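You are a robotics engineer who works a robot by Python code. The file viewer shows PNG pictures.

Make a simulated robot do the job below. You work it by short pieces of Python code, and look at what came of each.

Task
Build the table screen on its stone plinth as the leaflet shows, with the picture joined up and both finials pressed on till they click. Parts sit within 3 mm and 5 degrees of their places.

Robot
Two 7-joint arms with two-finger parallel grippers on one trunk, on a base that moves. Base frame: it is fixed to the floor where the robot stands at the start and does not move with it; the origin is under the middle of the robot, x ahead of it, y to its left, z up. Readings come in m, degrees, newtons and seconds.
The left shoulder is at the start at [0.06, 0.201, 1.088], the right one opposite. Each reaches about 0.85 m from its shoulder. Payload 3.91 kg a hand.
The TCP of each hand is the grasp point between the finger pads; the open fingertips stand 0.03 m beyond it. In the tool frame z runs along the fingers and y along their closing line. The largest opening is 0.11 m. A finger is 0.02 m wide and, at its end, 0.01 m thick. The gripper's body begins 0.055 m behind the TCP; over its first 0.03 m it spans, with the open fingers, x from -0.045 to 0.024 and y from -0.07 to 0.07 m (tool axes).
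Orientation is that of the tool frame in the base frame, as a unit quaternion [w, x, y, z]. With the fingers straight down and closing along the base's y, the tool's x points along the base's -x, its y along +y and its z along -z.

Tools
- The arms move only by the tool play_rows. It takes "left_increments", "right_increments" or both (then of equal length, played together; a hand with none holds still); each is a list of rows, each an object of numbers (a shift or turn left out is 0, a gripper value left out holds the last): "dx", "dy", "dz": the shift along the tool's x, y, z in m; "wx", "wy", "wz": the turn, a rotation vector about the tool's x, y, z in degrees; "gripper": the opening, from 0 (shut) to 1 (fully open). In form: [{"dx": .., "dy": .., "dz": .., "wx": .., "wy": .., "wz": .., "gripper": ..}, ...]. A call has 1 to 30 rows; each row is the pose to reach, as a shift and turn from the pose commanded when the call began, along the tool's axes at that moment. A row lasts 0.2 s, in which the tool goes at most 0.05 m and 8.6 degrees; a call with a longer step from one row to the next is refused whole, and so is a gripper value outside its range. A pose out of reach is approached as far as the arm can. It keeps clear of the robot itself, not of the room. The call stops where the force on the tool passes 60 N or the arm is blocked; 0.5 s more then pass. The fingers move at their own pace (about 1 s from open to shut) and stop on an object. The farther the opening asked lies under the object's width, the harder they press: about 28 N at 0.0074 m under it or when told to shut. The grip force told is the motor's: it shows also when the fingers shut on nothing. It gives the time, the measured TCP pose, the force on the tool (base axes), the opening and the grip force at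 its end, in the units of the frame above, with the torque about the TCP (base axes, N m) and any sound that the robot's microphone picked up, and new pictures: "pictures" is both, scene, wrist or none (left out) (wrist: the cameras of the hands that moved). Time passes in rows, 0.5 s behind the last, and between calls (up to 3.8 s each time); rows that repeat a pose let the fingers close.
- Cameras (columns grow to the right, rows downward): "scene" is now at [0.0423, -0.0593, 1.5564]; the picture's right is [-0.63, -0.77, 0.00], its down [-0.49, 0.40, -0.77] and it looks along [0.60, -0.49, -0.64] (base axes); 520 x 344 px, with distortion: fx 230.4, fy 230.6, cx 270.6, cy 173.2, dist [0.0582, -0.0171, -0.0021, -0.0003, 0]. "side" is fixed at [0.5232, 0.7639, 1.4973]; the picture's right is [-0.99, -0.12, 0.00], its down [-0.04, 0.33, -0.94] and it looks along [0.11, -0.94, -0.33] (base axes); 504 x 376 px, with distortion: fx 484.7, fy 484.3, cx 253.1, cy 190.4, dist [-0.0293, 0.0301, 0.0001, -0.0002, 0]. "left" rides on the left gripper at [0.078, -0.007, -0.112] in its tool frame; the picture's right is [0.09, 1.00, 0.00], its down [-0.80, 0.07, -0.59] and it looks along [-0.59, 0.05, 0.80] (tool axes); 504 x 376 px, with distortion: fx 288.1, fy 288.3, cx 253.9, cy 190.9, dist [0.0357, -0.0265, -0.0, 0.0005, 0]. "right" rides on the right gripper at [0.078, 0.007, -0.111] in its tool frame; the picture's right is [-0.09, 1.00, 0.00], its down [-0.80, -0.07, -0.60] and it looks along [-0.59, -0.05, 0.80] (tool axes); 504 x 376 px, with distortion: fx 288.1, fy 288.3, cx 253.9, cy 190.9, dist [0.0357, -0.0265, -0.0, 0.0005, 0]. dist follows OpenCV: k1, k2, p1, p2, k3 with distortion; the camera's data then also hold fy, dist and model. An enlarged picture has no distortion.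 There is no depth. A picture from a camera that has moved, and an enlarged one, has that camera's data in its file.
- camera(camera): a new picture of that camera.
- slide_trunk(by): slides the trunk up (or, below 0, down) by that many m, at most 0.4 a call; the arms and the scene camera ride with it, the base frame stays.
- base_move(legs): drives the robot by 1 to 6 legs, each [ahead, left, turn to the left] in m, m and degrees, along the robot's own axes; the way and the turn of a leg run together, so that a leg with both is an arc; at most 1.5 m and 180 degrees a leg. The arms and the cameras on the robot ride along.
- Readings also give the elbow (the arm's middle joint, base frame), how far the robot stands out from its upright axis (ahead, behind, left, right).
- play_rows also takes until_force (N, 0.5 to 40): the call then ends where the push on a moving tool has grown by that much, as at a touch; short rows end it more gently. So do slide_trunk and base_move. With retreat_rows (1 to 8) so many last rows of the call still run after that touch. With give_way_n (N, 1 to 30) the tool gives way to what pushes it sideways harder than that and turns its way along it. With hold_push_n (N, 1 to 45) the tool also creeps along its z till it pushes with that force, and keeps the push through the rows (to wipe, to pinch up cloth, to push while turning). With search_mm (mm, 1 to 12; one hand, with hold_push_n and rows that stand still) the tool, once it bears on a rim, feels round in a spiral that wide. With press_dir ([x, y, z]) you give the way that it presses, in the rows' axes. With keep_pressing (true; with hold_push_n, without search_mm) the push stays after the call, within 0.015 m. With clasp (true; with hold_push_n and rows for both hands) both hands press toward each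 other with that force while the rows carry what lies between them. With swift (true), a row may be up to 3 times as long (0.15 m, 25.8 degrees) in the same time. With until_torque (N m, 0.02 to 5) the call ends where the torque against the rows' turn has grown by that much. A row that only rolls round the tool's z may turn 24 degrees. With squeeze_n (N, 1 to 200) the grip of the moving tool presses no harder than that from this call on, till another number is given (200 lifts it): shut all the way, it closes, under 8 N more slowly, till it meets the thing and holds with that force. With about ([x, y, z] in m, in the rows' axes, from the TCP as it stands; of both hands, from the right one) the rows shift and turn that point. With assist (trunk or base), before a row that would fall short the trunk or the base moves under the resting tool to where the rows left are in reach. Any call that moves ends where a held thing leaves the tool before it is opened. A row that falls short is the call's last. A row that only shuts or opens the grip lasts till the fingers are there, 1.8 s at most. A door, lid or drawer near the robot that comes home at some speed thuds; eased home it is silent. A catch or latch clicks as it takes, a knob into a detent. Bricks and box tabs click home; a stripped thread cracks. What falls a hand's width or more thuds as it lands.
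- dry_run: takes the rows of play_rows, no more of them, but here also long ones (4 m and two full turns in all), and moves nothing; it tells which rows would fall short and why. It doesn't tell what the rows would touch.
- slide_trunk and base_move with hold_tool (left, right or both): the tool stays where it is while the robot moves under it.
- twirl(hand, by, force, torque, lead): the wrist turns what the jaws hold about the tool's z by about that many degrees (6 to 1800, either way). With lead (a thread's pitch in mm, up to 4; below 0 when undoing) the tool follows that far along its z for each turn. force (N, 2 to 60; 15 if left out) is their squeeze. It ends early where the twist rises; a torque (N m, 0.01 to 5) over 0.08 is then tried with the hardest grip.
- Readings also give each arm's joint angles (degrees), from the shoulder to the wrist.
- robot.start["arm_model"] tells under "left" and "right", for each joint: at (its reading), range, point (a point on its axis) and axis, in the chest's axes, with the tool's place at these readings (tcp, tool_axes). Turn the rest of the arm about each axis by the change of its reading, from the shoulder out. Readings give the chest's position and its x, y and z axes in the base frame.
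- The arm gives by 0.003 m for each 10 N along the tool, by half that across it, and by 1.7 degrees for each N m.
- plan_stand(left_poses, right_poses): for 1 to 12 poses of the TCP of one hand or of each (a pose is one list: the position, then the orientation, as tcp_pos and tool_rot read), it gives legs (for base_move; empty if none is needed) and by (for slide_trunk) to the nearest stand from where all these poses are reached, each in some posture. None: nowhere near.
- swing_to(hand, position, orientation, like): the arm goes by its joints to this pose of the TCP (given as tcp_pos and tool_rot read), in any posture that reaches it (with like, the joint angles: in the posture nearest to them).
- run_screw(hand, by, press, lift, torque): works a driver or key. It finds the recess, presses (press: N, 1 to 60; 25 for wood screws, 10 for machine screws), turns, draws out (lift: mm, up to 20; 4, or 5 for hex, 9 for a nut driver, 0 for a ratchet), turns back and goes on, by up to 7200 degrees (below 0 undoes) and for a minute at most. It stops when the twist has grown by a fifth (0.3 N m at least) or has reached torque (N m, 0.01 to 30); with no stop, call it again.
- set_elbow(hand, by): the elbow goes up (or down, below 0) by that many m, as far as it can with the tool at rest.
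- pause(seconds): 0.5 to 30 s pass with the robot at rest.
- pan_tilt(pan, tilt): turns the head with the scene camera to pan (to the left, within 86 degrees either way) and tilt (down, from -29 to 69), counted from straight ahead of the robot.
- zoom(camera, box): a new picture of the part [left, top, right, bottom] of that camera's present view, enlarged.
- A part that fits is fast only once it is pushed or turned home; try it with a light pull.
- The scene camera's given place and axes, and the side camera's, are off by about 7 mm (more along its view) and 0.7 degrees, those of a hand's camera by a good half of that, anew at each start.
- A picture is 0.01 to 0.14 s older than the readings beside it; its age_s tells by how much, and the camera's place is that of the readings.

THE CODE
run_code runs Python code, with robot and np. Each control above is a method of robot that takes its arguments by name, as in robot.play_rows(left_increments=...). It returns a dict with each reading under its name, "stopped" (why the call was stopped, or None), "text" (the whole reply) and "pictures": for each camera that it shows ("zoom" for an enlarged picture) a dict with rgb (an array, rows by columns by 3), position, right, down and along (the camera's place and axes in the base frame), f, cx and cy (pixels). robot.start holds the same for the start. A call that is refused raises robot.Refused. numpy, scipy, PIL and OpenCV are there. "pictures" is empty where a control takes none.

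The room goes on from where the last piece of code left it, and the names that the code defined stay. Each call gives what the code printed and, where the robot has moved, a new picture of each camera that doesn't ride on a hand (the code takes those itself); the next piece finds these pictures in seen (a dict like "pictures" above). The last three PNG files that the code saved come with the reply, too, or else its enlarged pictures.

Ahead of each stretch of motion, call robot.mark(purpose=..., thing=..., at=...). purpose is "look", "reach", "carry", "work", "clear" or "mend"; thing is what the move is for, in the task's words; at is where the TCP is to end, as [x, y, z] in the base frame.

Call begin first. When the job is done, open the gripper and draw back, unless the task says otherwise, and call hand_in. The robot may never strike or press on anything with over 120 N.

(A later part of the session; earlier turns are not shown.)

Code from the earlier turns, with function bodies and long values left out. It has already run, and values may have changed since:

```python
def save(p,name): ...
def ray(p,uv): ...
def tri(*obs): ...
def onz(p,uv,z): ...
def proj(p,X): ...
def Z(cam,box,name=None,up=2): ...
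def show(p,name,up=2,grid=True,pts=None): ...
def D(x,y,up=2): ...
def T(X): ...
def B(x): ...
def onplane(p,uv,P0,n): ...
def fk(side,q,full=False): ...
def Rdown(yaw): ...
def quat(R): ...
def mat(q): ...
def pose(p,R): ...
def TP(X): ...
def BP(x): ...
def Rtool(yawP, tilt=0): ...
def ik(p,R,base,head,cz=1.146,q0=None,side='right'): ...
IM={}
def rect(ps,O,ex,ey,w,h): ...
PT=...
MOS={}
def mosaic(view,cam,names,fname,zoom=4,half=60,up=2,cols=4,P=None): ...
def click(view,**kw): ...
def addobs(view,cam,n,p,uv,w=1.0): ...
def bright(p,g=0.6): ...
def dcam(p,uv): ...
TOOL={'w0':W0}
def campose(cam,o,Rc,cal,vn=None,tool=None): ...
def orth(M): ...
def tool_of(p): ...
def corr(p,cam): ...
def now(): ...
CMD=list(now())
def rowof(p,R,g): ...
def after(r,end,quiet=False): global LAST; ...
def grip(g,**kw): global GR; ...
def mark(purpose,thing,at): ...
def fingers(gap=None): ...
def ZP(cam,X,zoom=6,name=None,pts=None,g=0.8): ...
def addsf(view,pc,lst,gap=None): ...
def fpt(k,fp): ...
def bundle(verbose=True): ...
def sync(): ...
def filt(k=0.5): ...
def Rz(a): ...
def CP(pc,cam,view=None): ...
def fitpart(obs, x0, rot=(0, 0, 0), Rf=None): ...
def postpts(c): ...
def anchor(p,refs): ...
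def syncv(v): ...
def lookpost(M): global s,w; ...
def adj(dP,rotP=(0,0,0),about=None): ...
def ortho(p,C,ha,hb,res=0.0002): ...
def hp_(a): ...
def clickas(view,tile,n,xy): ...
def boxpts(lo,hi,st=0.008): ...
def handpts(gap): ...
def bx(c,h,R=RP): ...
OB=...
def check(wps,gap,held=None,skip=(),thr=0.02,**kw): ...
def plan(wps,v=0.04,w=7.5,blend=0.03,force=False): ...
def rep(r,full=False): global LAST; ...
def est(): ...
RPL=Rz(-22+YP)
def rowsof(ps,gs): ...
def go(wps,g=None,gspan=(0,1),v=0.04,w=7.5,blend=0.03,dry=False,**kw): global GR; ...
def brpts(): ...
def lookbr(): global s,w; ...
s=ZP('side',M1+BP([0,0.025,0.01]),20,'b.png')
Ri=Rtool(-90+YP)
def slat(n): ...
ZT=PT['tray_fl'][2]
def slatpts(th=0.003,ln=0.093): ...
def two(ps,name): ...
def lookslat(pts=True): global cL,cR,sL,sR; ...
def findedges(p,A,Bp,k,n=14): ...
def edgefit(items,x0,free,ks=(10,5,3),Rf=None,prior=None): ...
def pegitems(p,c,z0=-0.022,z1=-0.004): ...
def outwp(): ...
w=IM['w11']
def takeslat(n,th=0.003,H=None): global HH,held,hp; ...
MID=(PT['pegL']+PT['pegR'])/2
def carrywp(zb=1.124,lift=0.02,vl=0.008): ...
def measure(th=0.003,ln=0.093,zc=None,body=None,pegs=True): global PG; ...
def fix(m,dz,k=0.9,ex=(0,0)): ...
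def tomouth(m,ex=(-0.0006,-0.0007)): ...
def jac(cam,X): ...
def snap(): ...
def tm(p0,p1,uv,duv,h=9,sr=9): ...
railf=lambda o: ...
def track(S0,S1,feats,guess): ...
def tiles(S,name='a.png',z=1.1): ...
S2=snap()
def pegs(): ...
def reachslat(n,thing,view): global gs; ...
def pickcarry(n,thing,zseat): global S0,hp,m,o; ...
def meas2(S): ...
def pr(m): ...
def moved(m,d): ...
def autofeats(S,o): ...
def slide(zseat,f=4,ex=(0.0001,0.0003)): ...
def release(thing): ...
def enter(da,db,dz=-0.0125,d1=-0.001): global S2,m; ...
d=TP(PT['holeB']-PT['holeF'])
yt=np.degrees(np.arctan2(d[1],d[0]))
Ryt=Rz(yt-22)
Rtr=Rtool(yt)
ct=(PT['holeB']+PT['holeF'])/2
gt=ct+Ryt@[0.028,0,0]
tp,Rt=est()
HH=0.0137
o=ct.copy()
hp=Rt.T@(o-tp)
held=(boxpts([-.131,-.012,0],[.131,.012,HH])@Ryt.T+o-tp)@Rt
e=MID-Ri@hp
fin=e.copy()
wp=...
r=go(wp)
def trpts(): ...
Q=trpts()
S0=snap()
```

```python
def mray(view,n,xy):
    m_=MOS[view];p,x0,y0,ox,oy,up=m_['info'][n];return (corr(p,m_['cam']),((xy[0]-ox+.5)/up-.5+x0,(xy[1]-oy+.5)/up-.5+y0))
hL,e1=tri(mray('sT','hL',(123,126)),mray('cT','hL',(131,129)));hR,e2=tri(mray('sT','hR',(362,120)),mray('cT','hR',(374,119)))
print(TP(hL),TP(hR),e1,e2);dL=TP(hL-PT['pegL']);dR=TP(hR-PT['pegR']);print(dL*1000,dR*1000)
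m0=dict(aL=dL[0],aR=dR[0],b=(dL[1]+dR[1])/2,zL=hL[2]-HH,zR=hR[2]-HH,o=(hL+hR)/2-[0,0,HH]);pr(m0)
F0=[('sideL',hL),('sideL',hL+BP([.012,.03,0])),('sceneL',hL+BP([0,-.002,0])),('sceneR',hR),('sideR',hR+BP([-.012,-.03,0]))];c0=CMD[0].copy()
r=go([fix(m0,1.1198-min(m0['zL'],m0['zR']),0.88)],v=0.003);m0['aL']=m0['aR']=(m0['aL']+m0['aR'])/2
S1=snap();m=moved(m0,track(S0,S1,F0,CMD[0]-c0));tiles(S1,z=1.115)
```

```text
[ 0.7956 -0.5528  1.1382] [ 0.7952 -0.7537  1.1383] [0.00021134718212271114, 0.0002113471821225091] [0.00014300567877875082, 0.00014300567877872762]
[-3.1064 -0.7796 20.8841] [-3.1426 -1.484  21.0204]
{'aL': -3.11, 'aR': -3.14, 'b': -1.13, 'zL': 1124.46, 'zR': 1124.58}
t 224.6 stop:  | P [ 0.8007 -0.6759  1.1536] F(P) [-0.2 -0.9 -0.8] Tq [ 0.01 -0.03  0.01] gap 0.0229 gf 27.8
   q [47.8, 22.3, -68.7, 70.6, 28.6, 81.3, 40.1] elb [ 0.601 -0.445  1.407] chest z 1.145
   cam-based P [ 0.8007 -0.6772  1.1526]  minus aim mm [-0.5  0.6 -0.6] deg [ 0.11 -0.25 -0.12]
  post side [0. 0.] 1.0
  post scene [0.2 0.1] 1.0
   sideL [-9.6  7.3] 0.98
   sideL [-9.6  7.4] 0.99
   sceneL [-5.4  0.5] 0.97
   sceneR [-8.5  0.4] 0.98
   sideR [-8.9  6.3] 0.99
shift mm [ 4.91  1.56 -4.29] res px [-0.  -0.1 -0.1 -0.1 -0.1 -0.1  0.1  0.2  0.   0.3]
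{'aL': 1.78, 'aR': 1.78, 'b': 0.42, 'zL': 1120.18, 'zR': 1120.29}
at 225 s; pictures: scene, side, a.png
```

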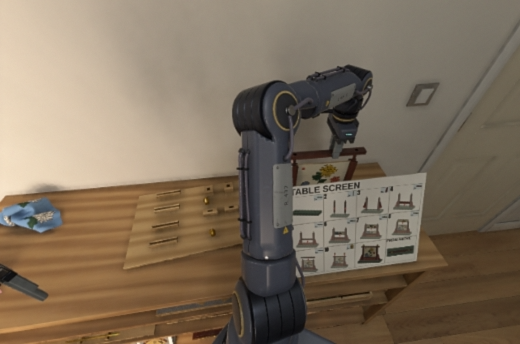

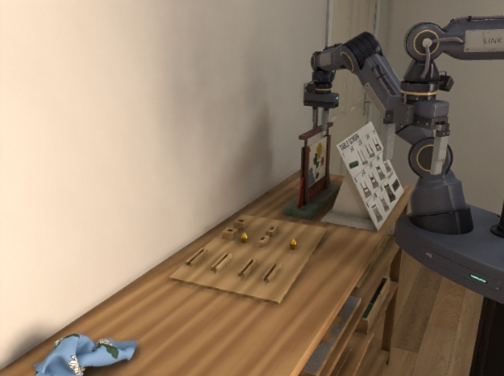

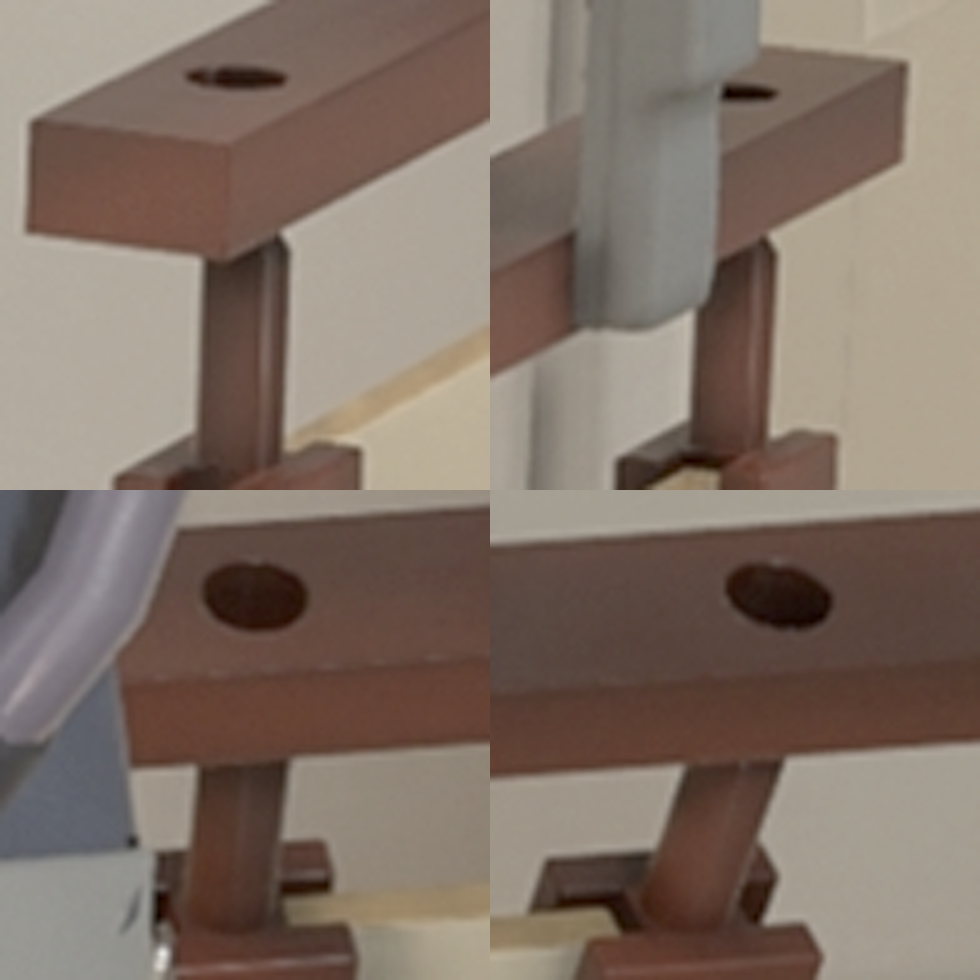

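```python
enter(-0.0007,0.0,-0.011,-0.0008);tiles(S2,z=1.11)
```

```text
t 226.3 stop:  | P [ 0.7993 -0.6775  1.1416] F(P) [-0.2  0.9  0. ] Tq [-0.02 -0.03  0.02] gap 0.0229 gf 28.2
   q [48.2, 22.9, -68.2, 72.0, 29.1, 79.7, 39.5] elb [ 0.604 -0.439  1.402] chest z 1.145
   cam-based P [ 0.7993 -0.6769  1.1423]  minus aim mm [-1.2  0.9  0. ] deg [ 0.23 -0.25 -0.09]
  post side [0. 0.] 1.0
  post scene [0.2 0.1] 1.0
   sideL [-8.2 27. ] 0.99
   sideL [-7.8 27.2] 1.0
   sceneL [-5.3 17.5] 0.97
   sceneR [-11.5  17.5] 0.97
   sideR [-7.6 24.2] 0.99
shift mm [  3.79   0.69 -15.46] res px [ 0.2 -0.1 -0.1 -0.   0.1 -0.  -0.1 -0.  -0.1  0.2]
{'aL': 0.66, 'aR': 0.66, 'b': -0.44, 'zL': 1109.01, 'zR': 1109.12}
at 226 s; pictures: scene, side, a.png
```

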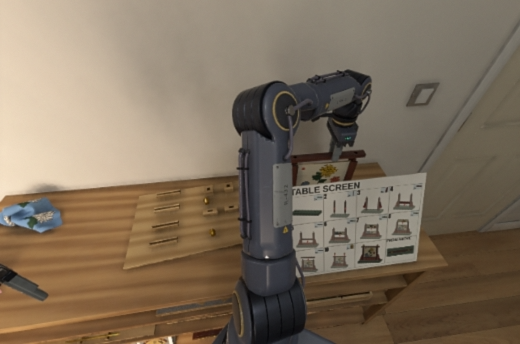

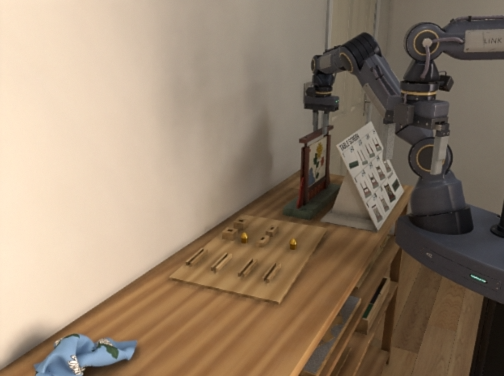

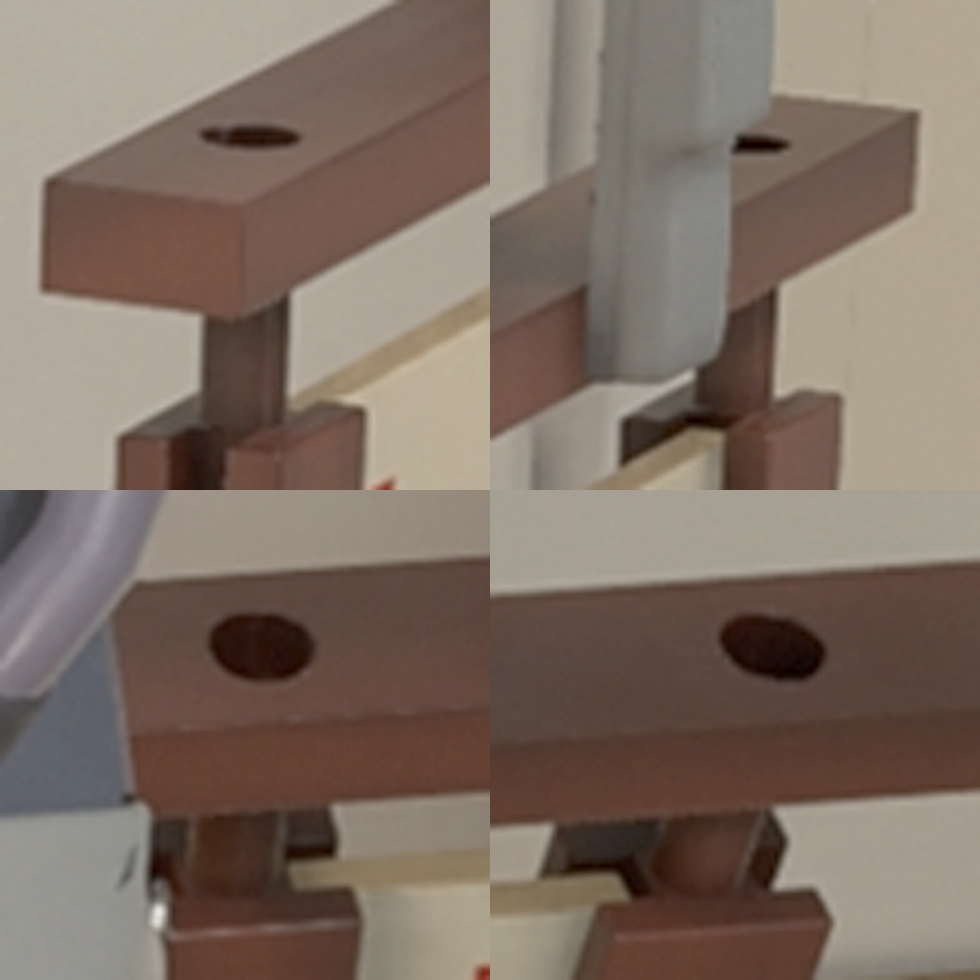

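```python
r=go([adj([-0.0002,0.0002,-0.024])],v=0.004,until_force=5)
S2=snap();m=moved(m0,track(S0,S2,[F0[1],F0[4],('sceneR',hR+BP([-.012,-.03,0]))],CMD[0]-c0+BP([0.001,0,0])));tiles(S2,z=1.105)
```

```text
t 228.6 stop: stopped in row 9 (right hand): the force on the tool changed by as muc | P [ 0.7978 -0.6775  1.1229] F(P) [-0.1 -0.5  0.5] Tq [-0.01 -0.   -0.01] gap 0.0229 gf 28.5
   q [48.5, 23.7, -67.4, 74.6, 29.8, 76.7, 38.6] elb [ 0.605 -0.439  1.4  ] chest z 1.1449
   cam-based P [ 0.7959 -0.6767  1.1226]  minus aim mm [-4.3  0.9  4.4] deg [ 0.13 -0.2  -0.12]
  post side [0.4 4.4] 0.83
  post scene [-1.4  4.4] 0.78
   sideL [-6.6 61.3] 0.99
   sideR [-7.3 55.5] 0.99
   sceneR [-23.   45.9] 1.0
shift mm [  2.07   1.26 -34.53] res px [-0.   0.4  0.1 -0.3 -0.  -0.1]
{'aL': -1.05, 'aR': -1.05, 'b': 0.13, 'zL': 1089.94, 'zR': 1090.05}
at 229 s; pictures: scene, side, a.png
```

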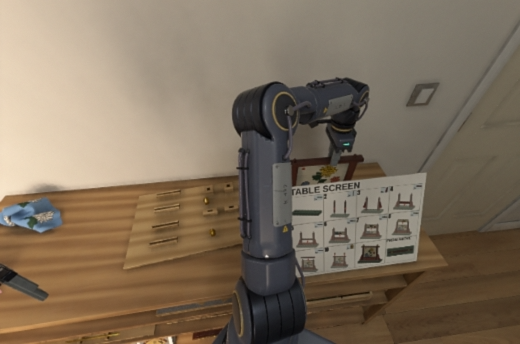

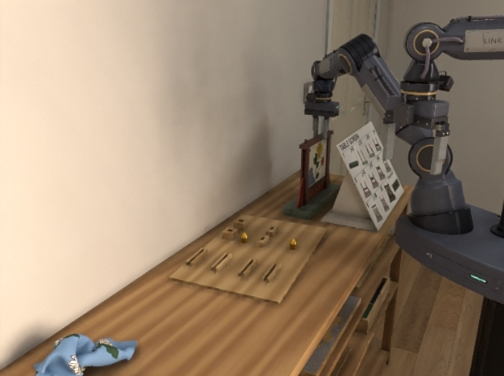

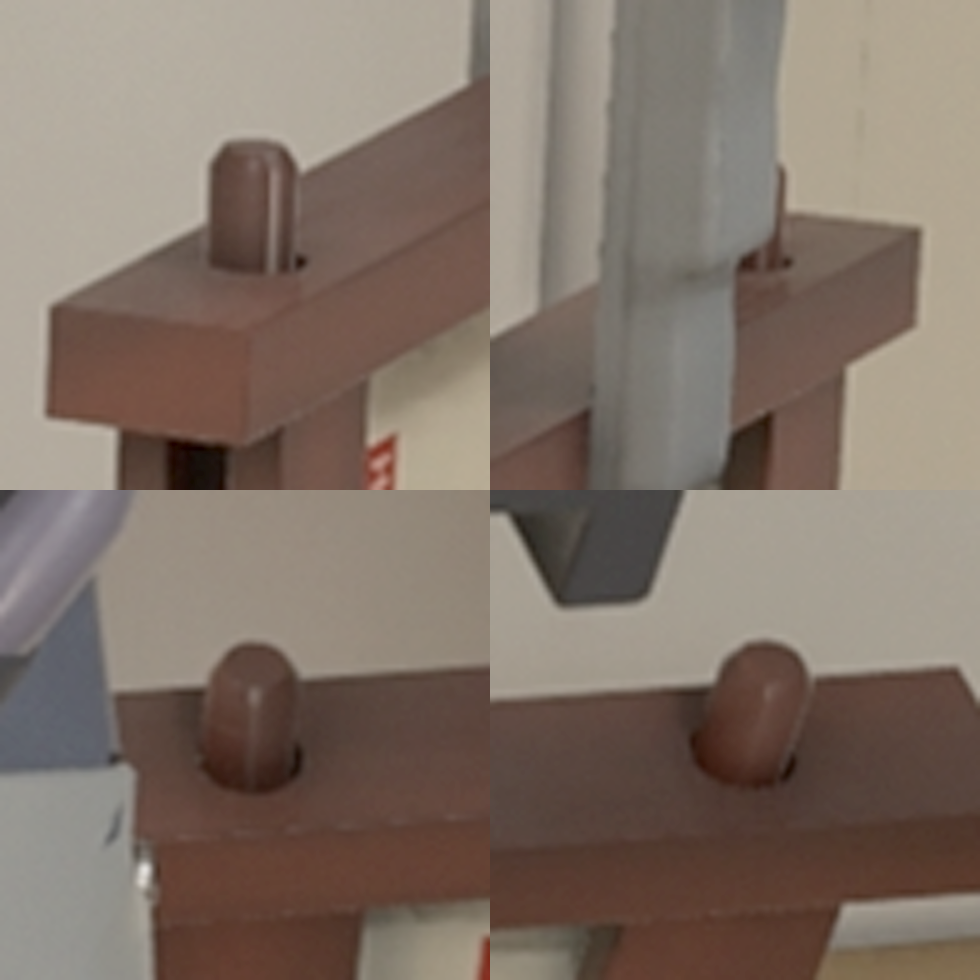

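```python
up=CMD[0].copy();up[2]=1.17
mark('clear','top rail',up)
r=grip(0.36);r=go([(up,CMD[1])],v=0.025)
OB['toprail']=bx(MID+[0,0,.2095],[.012,.131,.007])
sF=ZP('side',PT['fin1']-[0,0,0.016],20,'a.png',pts=[PT['fin1'],np.r_[PT['fin1'][:2],ZT]])
ZP('scene',PT['fin1']-[0,0,0.016],14,'b.png',pts=[PT['fin1'],np.r_[PT['fin1'][:2],ZT]])
SP=snap();tiles(SP,'c.png',1.105);print(sF['f']*2/np.linalg.norm(PT['fin1']-sF['position'])/1000,TP(PT['fin1']),TP(PT['fin2']),ZT)
```

```text
t 229.2 stop:  | P [ 0.7977 -0.6773  1.1229] F(P) [ 0.   0.1 -0. ] Tq [ 0.04  0.01 -0.01] gap 0.04 gf 0.1
   q [48.5, 23.7, -67.4, 74.6, 29.7, 76.8, 38.7] elb [ 0.605 -0.439  1.4  ] chest z 1.145
   cam-based P [ 0.7959 -0.6766  1.1226]  minus aim mm [-0.   0.2  0. ] deg [ 0.12 -0.12 -0.11]
t 230.9 stop:  | P [ 0.7986 -0.6767  1.1709] F(P) [ 0.1  0.3 -1.5] Tq [ 0.02 -0.05  0.02] gap 0.04 gf 0.0
   q [47.8, 20.9, -68.6, 68.7, 27.1, 83.7, 41.0] elb [ 0.59  -0.444  1.409] chest z 1.145
   cam-based P [ 0.797  -0.6776  1.1709]  minus aim mm [ 1.  -0.9  0.9] deg [ 0.19 -0.15 -0.17]
10.877438146369835 [ 0.7046 -0.2567  0.9009] [ 0.8478 -0.225   0.9008] 0.8678679803018724
at 231 s; pictures: scene, side, a.png, b.png, c.png
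```

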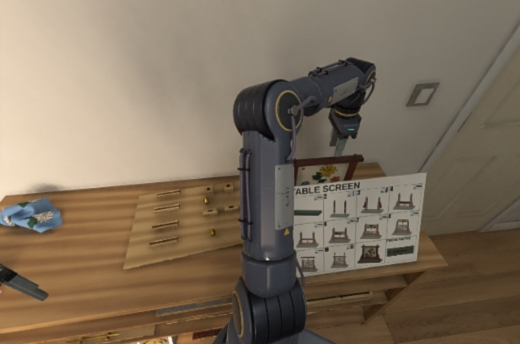

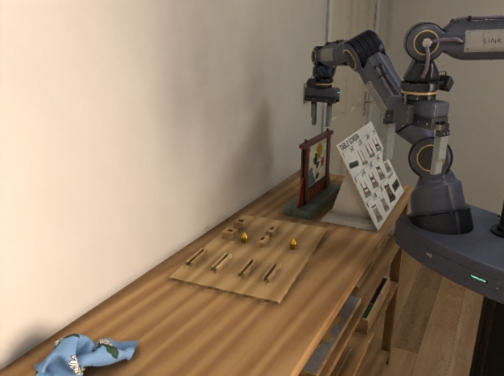

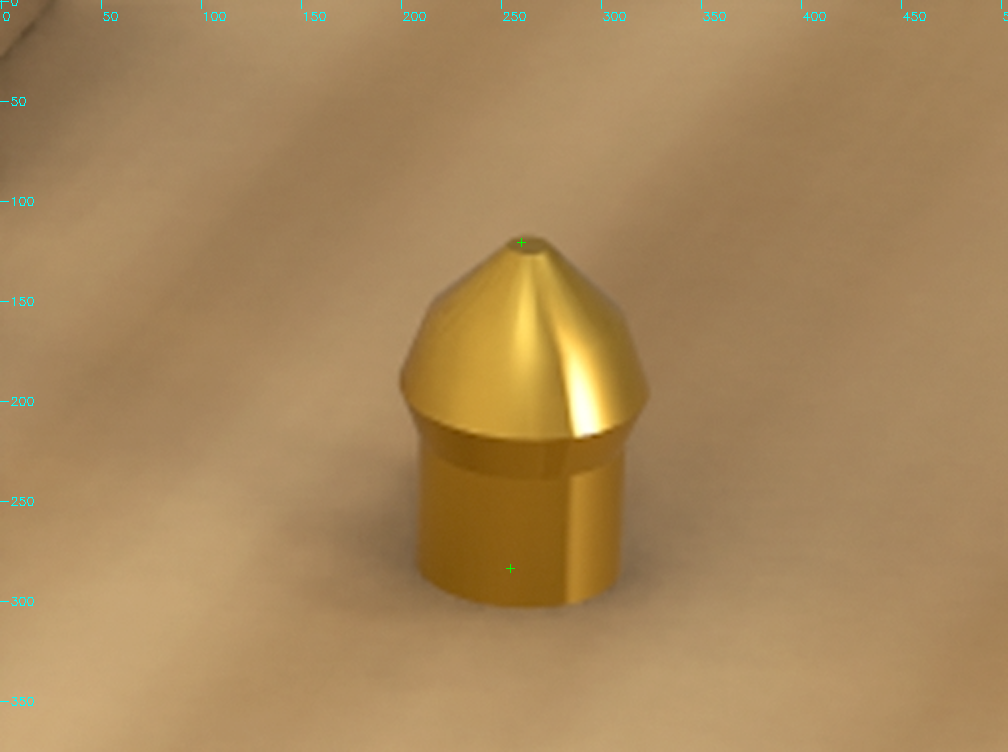

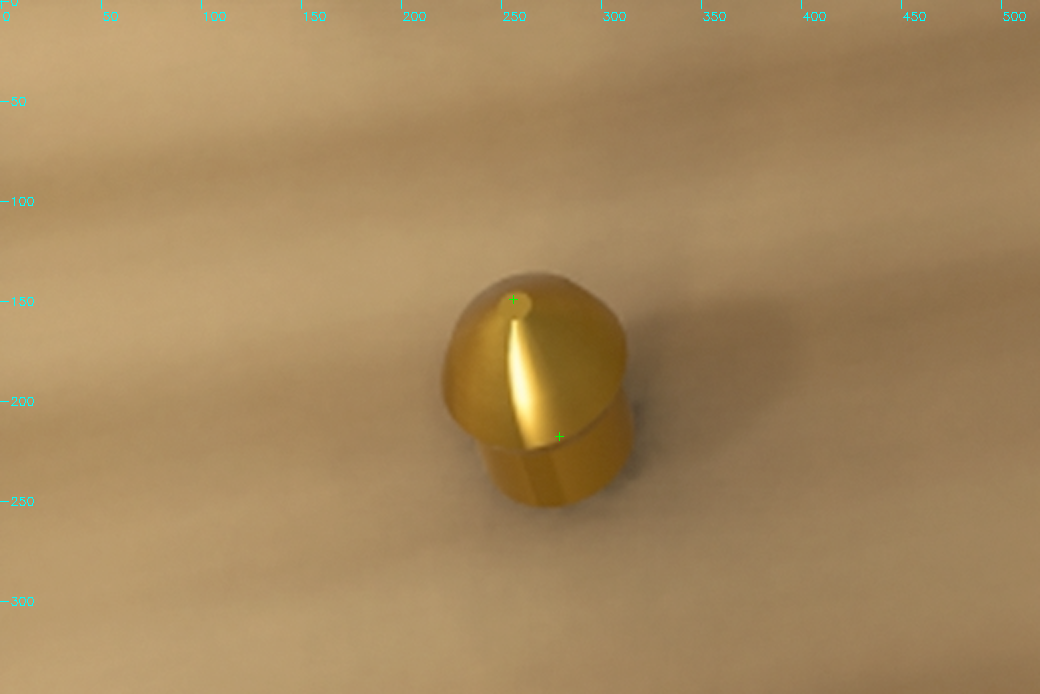

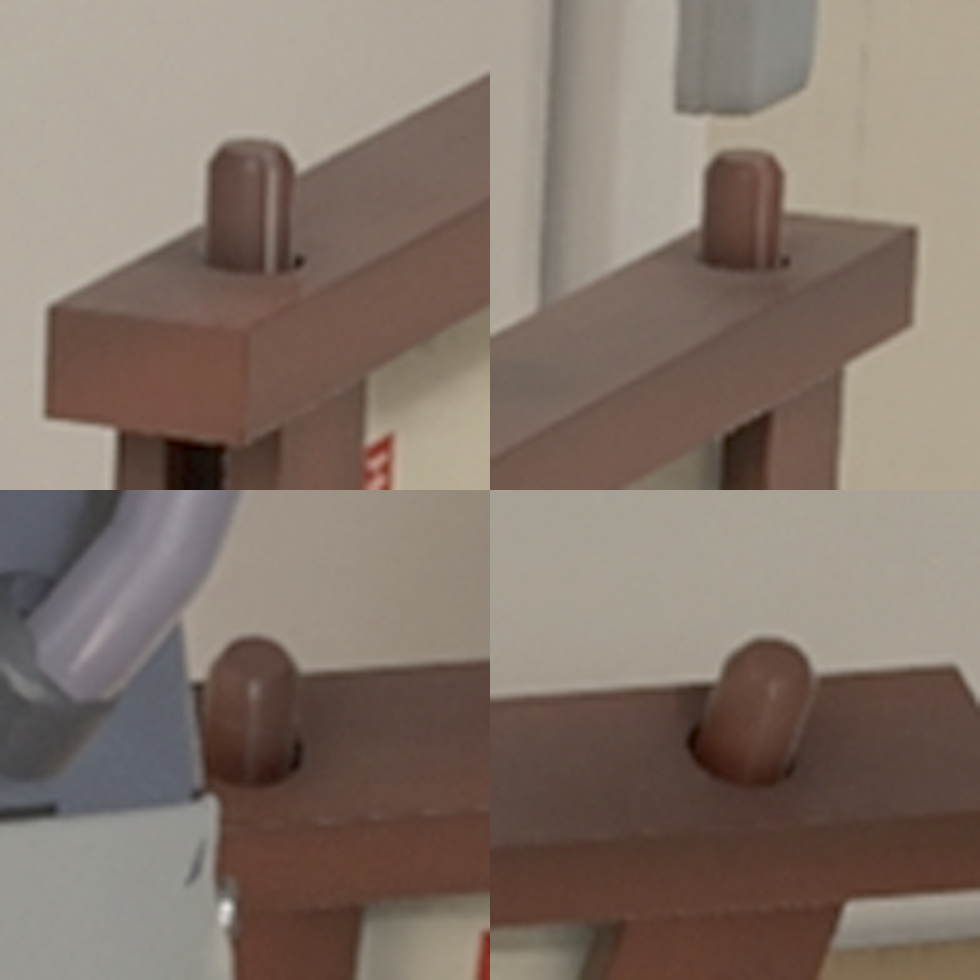

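```python
def reachfin(n,Rg,view,wp0):
    global gf
    filt(0.5)
    gf=PT[n].copy();gf[2]=ZT+0.039
    wp=wp0+[(gf+BP([0.005,-0.03,0.11]),Rg),(gf+[0,0,0.035],Rg,0.025)]
    check(wp,0.04);go(wp+[(gf,Rg)],dry=True)
    mark('reach','finial',gf)
    r=go(wp,g=0.35)
    TOOL[view]=now();IM[view]=ZP('right',PT[n],3,'a.png',pts=[PT[n]])
reachfin('fin1',Ri,'w16',[(BP([0.785,-0.49,1.172]),Ri),(BP([0.75,-0.40,1.15]),Ri)])
```

```text
clearances {('finger', 'fin1'): (np.float64(14.3), 1.0)}
19 rows every row is in reach
t 234.9 stop:  | P [ 0.7048 -0.258   0.9371] F(P) [-0.1 -0.2  0.6] Tq [ 0.02 -0.01 -0.06] gap 0.04 gf 0.1
   q [-2.4, 32.7, -43.9, 113.9, 10.9, 29.7, 107.5] elb [ 0.556 -0.302  1.415] chest z 1.1448
   cam-based P [ 0.7027 -0.2567  0.9391]  minus aim mm [-2.   0.  -2.7] deg [-0.24 -0.09  0.3 ]
at 235 s; pictures: scene, side, a.png
```

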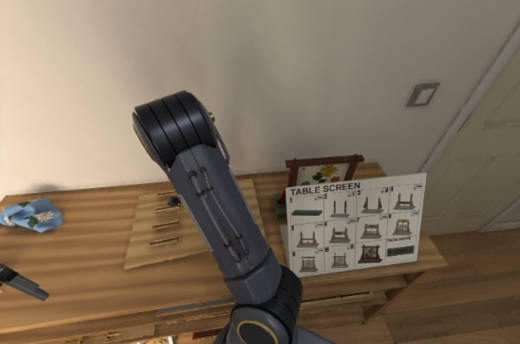

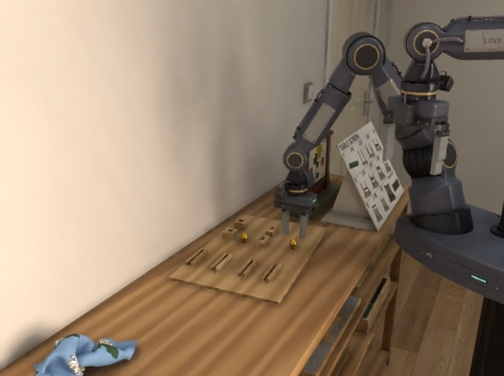

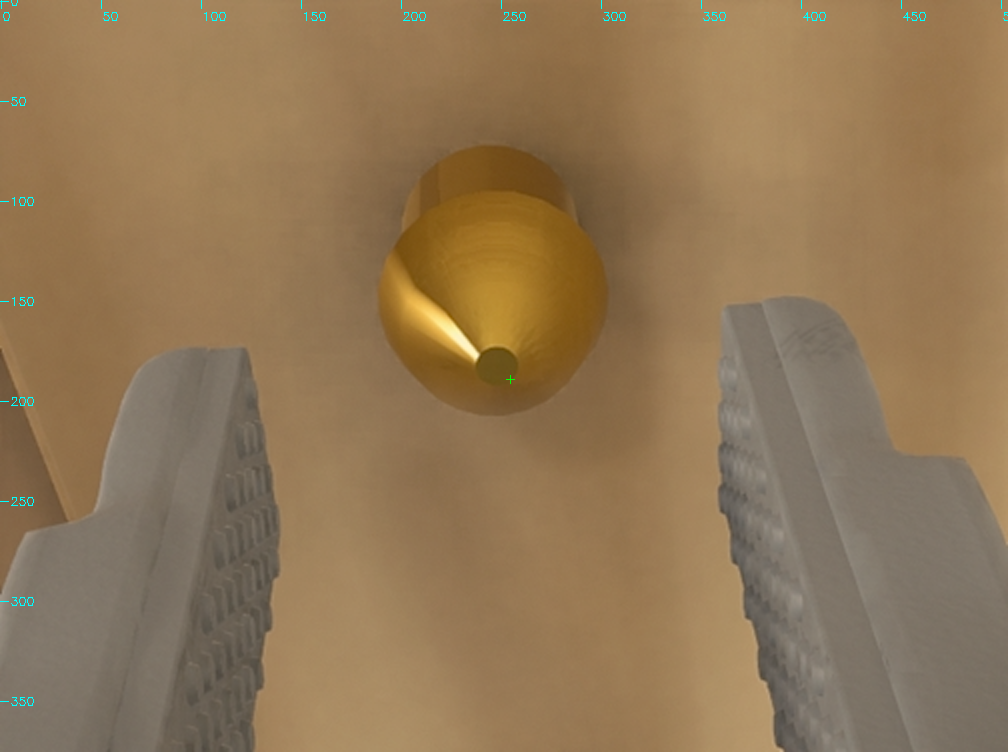

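```python
def pickfin(n,view,xy,Rg):
    global hp
    tip=onz(IM[view],D(*xy),PT[n][2]);dl=tip-TOOL[view][0];print('tip from tcp',TP(dl)*1000)
    t=CMD[0]+np.r_[dl[:2]*0.7,ZT+0.039-est()[0][2]]
    r=go([(t,Rg)],g=0.29,v=0.015);r=grip(0.0)
    tp,Rt=now();IM['g']=ZP('right',tp+Rt@[0,0,0.02],3,'a.png',pts=[tp+Rt@[0,0,tp[2]-PT[n][2]]]);IM['gs']=ZP('side',PT[n]-[0,0,0.01],14,'b.png',pts=[PT[n],np.r_[PT[n][:2],ZT]])
    OB.pop(n,None)
pickfin('fin1','w16',(497,366),Ri)
```

```text
tip from tcp [  0.8072   1.4909 -38.249 ]
t 236.2 stop:  | P [ 0.7054 -0.2545  0.9074] F(P) [-0.5  0.4  0.4] Tq [-0.03 -0.02 -0.04] gap 0.0329 gf 0.1
   q [2.3, 37.1, -39.8, 113.1, 13.8, 25.8, 105.3] elb [ 0.574 -0.29   1.396] chest z 1.1448
   cam-based P [ 0.7044 -0.2548  0.9087]  minus aim mm [-0.8  0.9 -1.7] deg [-0.12  0.09  0.27]
t 237.0 stop:  | P [ 0.7047 -0.2542  0.9086] F(P) [-0.1  0.2 -0.1] Tq [-0.02 -0.01 -0.02] gap 0.0208 gf 28.1
   q [2.3, 37.2, -39.8, 113.0, 13.9, 26.0, 105.3] elb [ 0.574 -0.29   1.396] chest z 1.1448
   cam-based P [ 0.7044 -0.2542  0.9086]  minus aim mm [-0.8  1.5 -1.8] deg [-0.14  0.18  0.28]
at 237 s; pictures: scene, side, a.png, b.png
```

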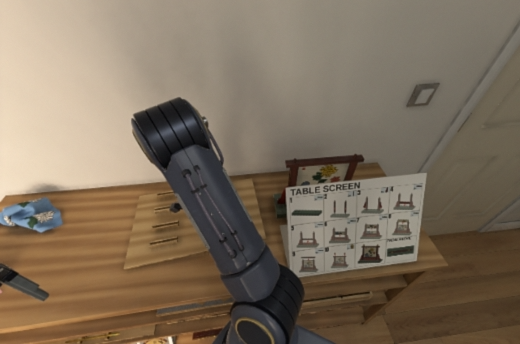

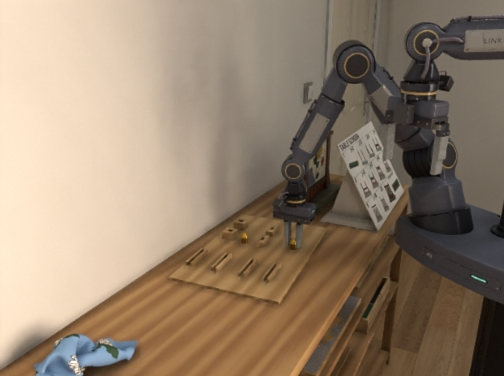

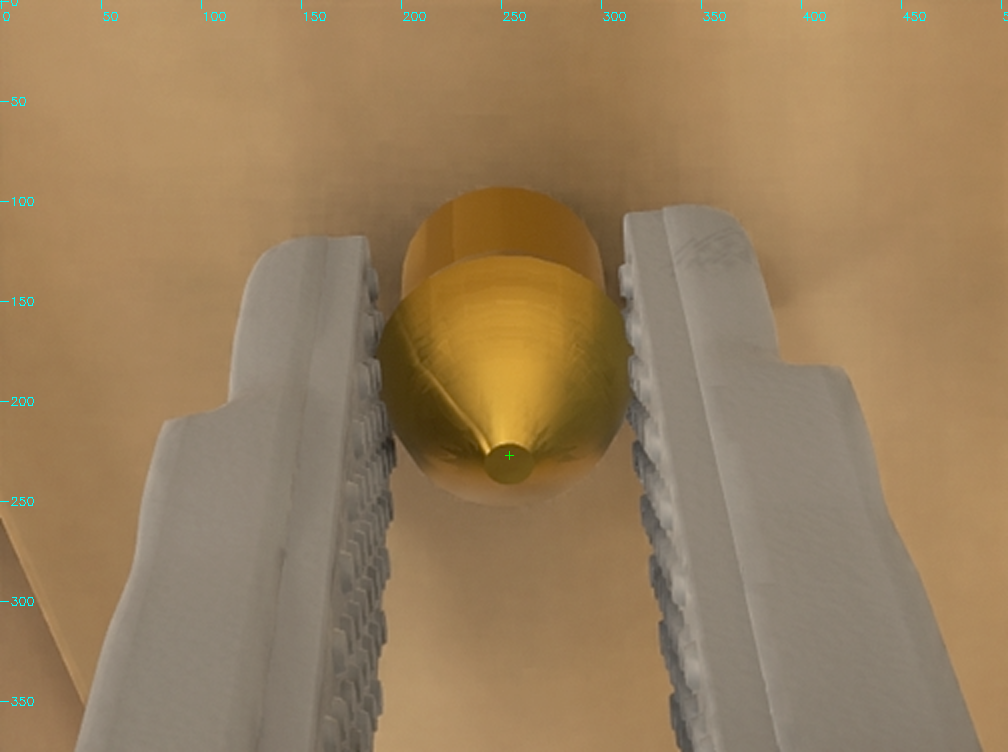

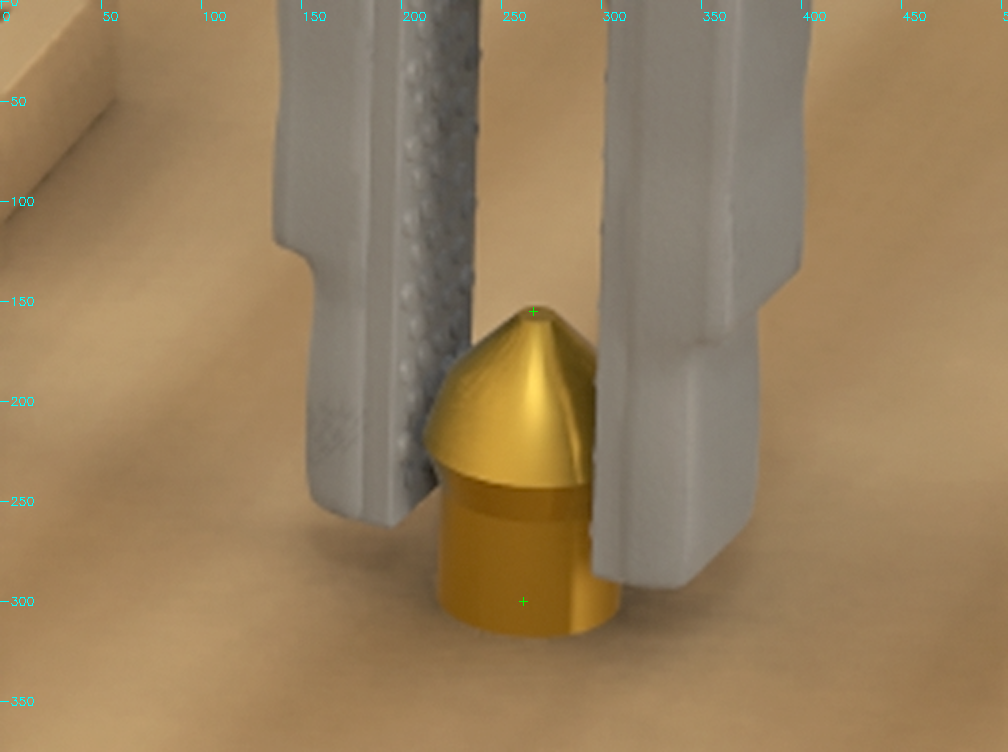

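```python
hp=np.array([-0.0008,0,0.040]);held=boxpts([-.011,-.011,.007],[.011,.011,.04])
def carryfin(k):
    filt(0.5)
    e=PT['peg'+k]+[0,0,0.009]-Ri@hp;s0=TP(CMD[0]);e0=TP(e)
    wp=[(CMD[0]+[0,0,0.04],CMD[1],0.02,0.012),(BP([0.6*s0[0]+0.4*e0[0],s0[1]-0.05,1.07]),Ri,0.035,0.05),(BP([e0[0]-0.005,-0.44,e0[2]+0.02]),Ri,0.04,0.04),(e+[0,0,0.02],Ri,0.04,0.015),(e,Ri,0.01)]
    check(wp,0.022,held);go(wp+[(e-[0,0,.03],Ri)],dry=True)
    mark('carry','finial',e-[0,0,0.0225])
    r=go(wp);lookfin(k)
def lookfin(k):
    global w,s,c_
    pg=PT['peg'+k];tp,Rt=now();b=tp+Rt@hp
    pts_=[pg,pg-[0,0,0.0135],b,b+[0,0,.0325]]
    w=ZP('right',pg+[0,0,0.01],3,'a.png',pts=pts_,g=0.7);s=ZP('side',pg+[0,0,0.012],20,'b.png',pts=pts_);c_=ZP('scene',pg+[0,0,0.012],14,'c.png',pts=pts_)
carryfin('R')
```

```text
clearances {('finger', 'tray'): (np.float64(14.8), 0.01), ('held', 'tray'): (np.float64(4.8), 0.01), ('held', 'pegR'): (np.float64(8.4), 1.0), ('finger', 'pegR'): (np.float64(19.4), 1.0)}
24 rows every row is in reach
t 242.0 stop:  | P [ 0.7987 -0.7522  1.1655] F(P) [-0.1  0.1  0. ] Tq [ 0.   -0.03 -0.02] gap 0.0209 gf 28.5
   q [69.7, 28.6, -61.5, 55.8, 36.2, 89.9, 33.3] elb [ 0.629 -0.492  1.372] chest z 1.145
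   cam-based P [ 0.7991 -0.7522  1.1661]  minus aim mm [ 0.8 -0.8 -0.2] deg [ 0.08 -0.3  -0.16]
at 242 s; pictures: scene, side, a.png, b.png, c.png
```

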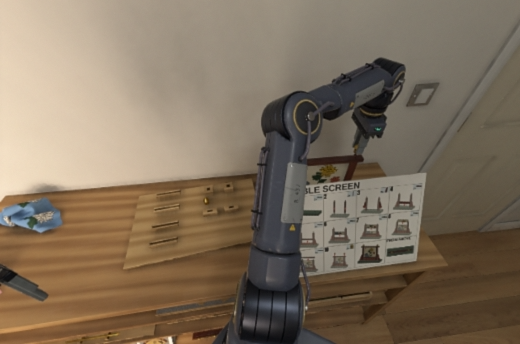

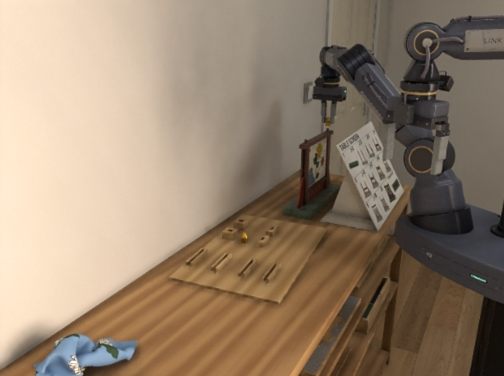

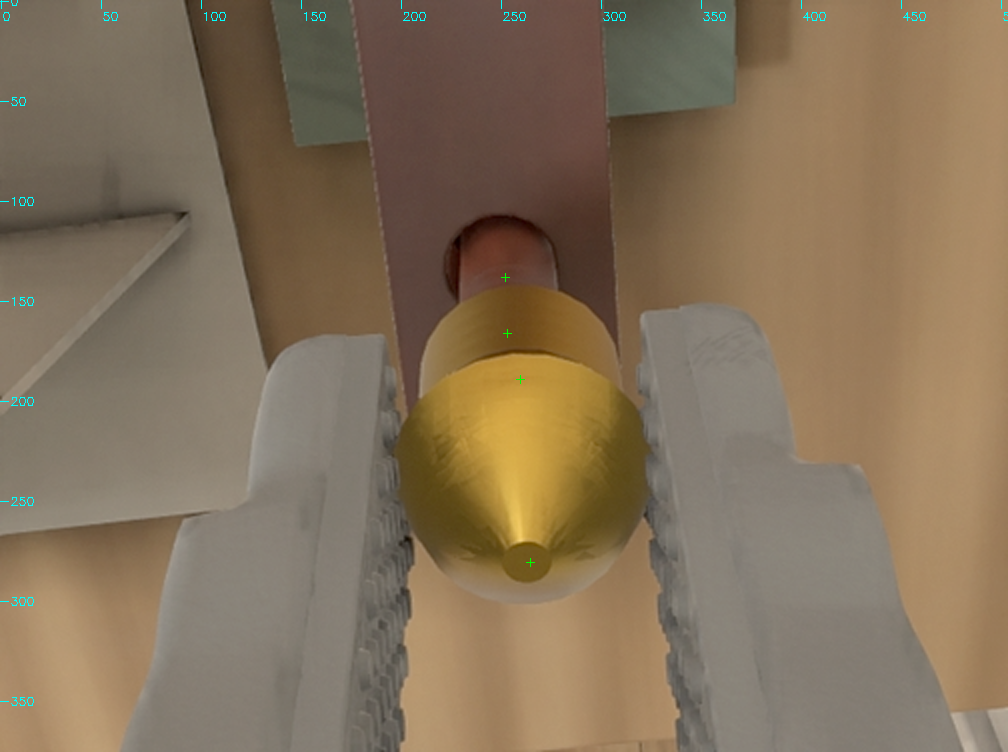

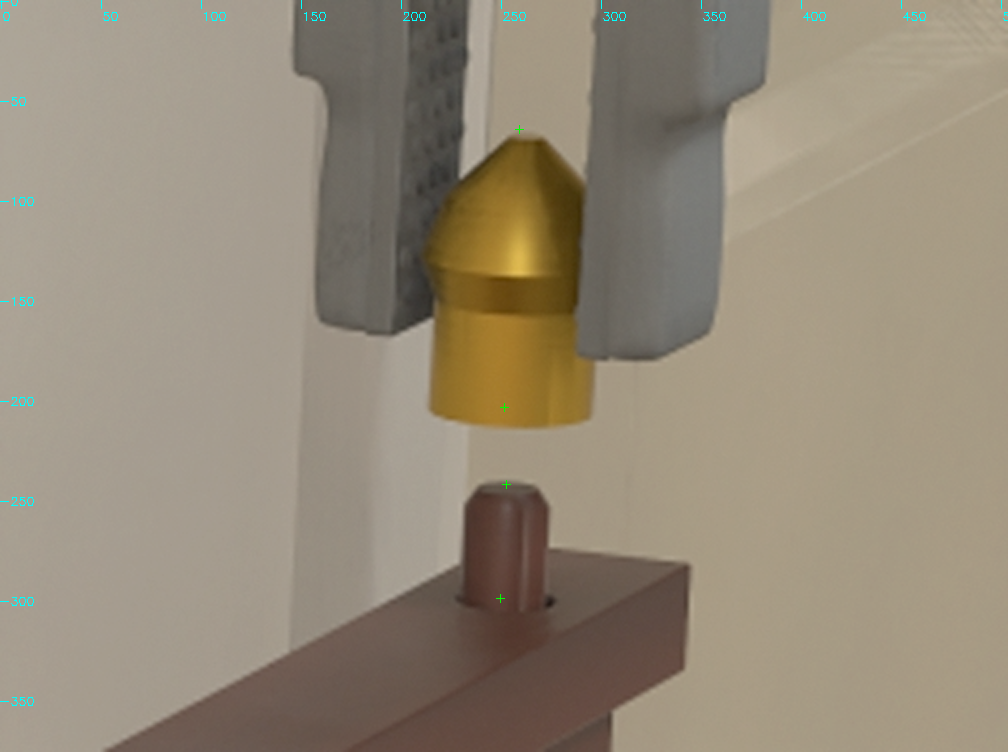

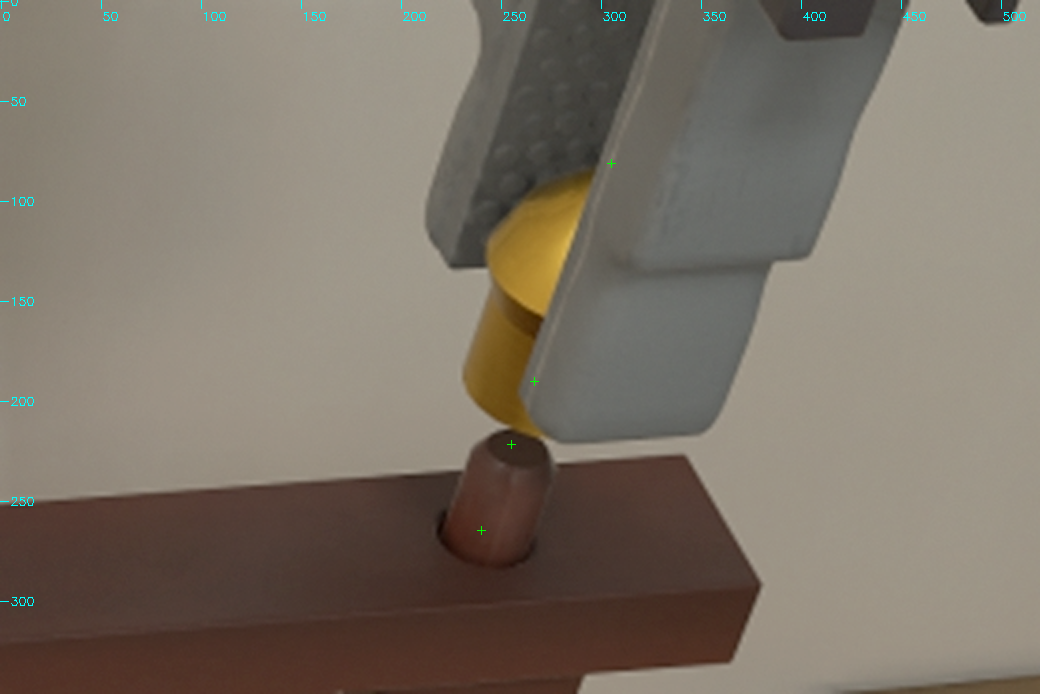

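```python
r=go([adj([-0.0007,0.0017,-0.0065])],v=0.003);lookfin('R')
```

```text
t 243.1 stop:  | P [ 0.7993 -0.7493  1.1596] F(P) [-1.2 -0.8 -0.2] Tq [-0.   -0.02  0.01] gap 0.0209 gf 27.7
   q [68.8, 28.4, -61.6, 57.4, 35.8, 88.7, 33.2] elb [ 0.626 -0.486  1.374] chest z 1.145
   cam-based P [ 0.7984 -0.7507  1.1604]  minus aim mm [ 0.8 -0.9  0.7] deg [ 0.1  -0.24 -0.28]
at 243 s; pictures: scene, side, a.png, b.png, c.png
```

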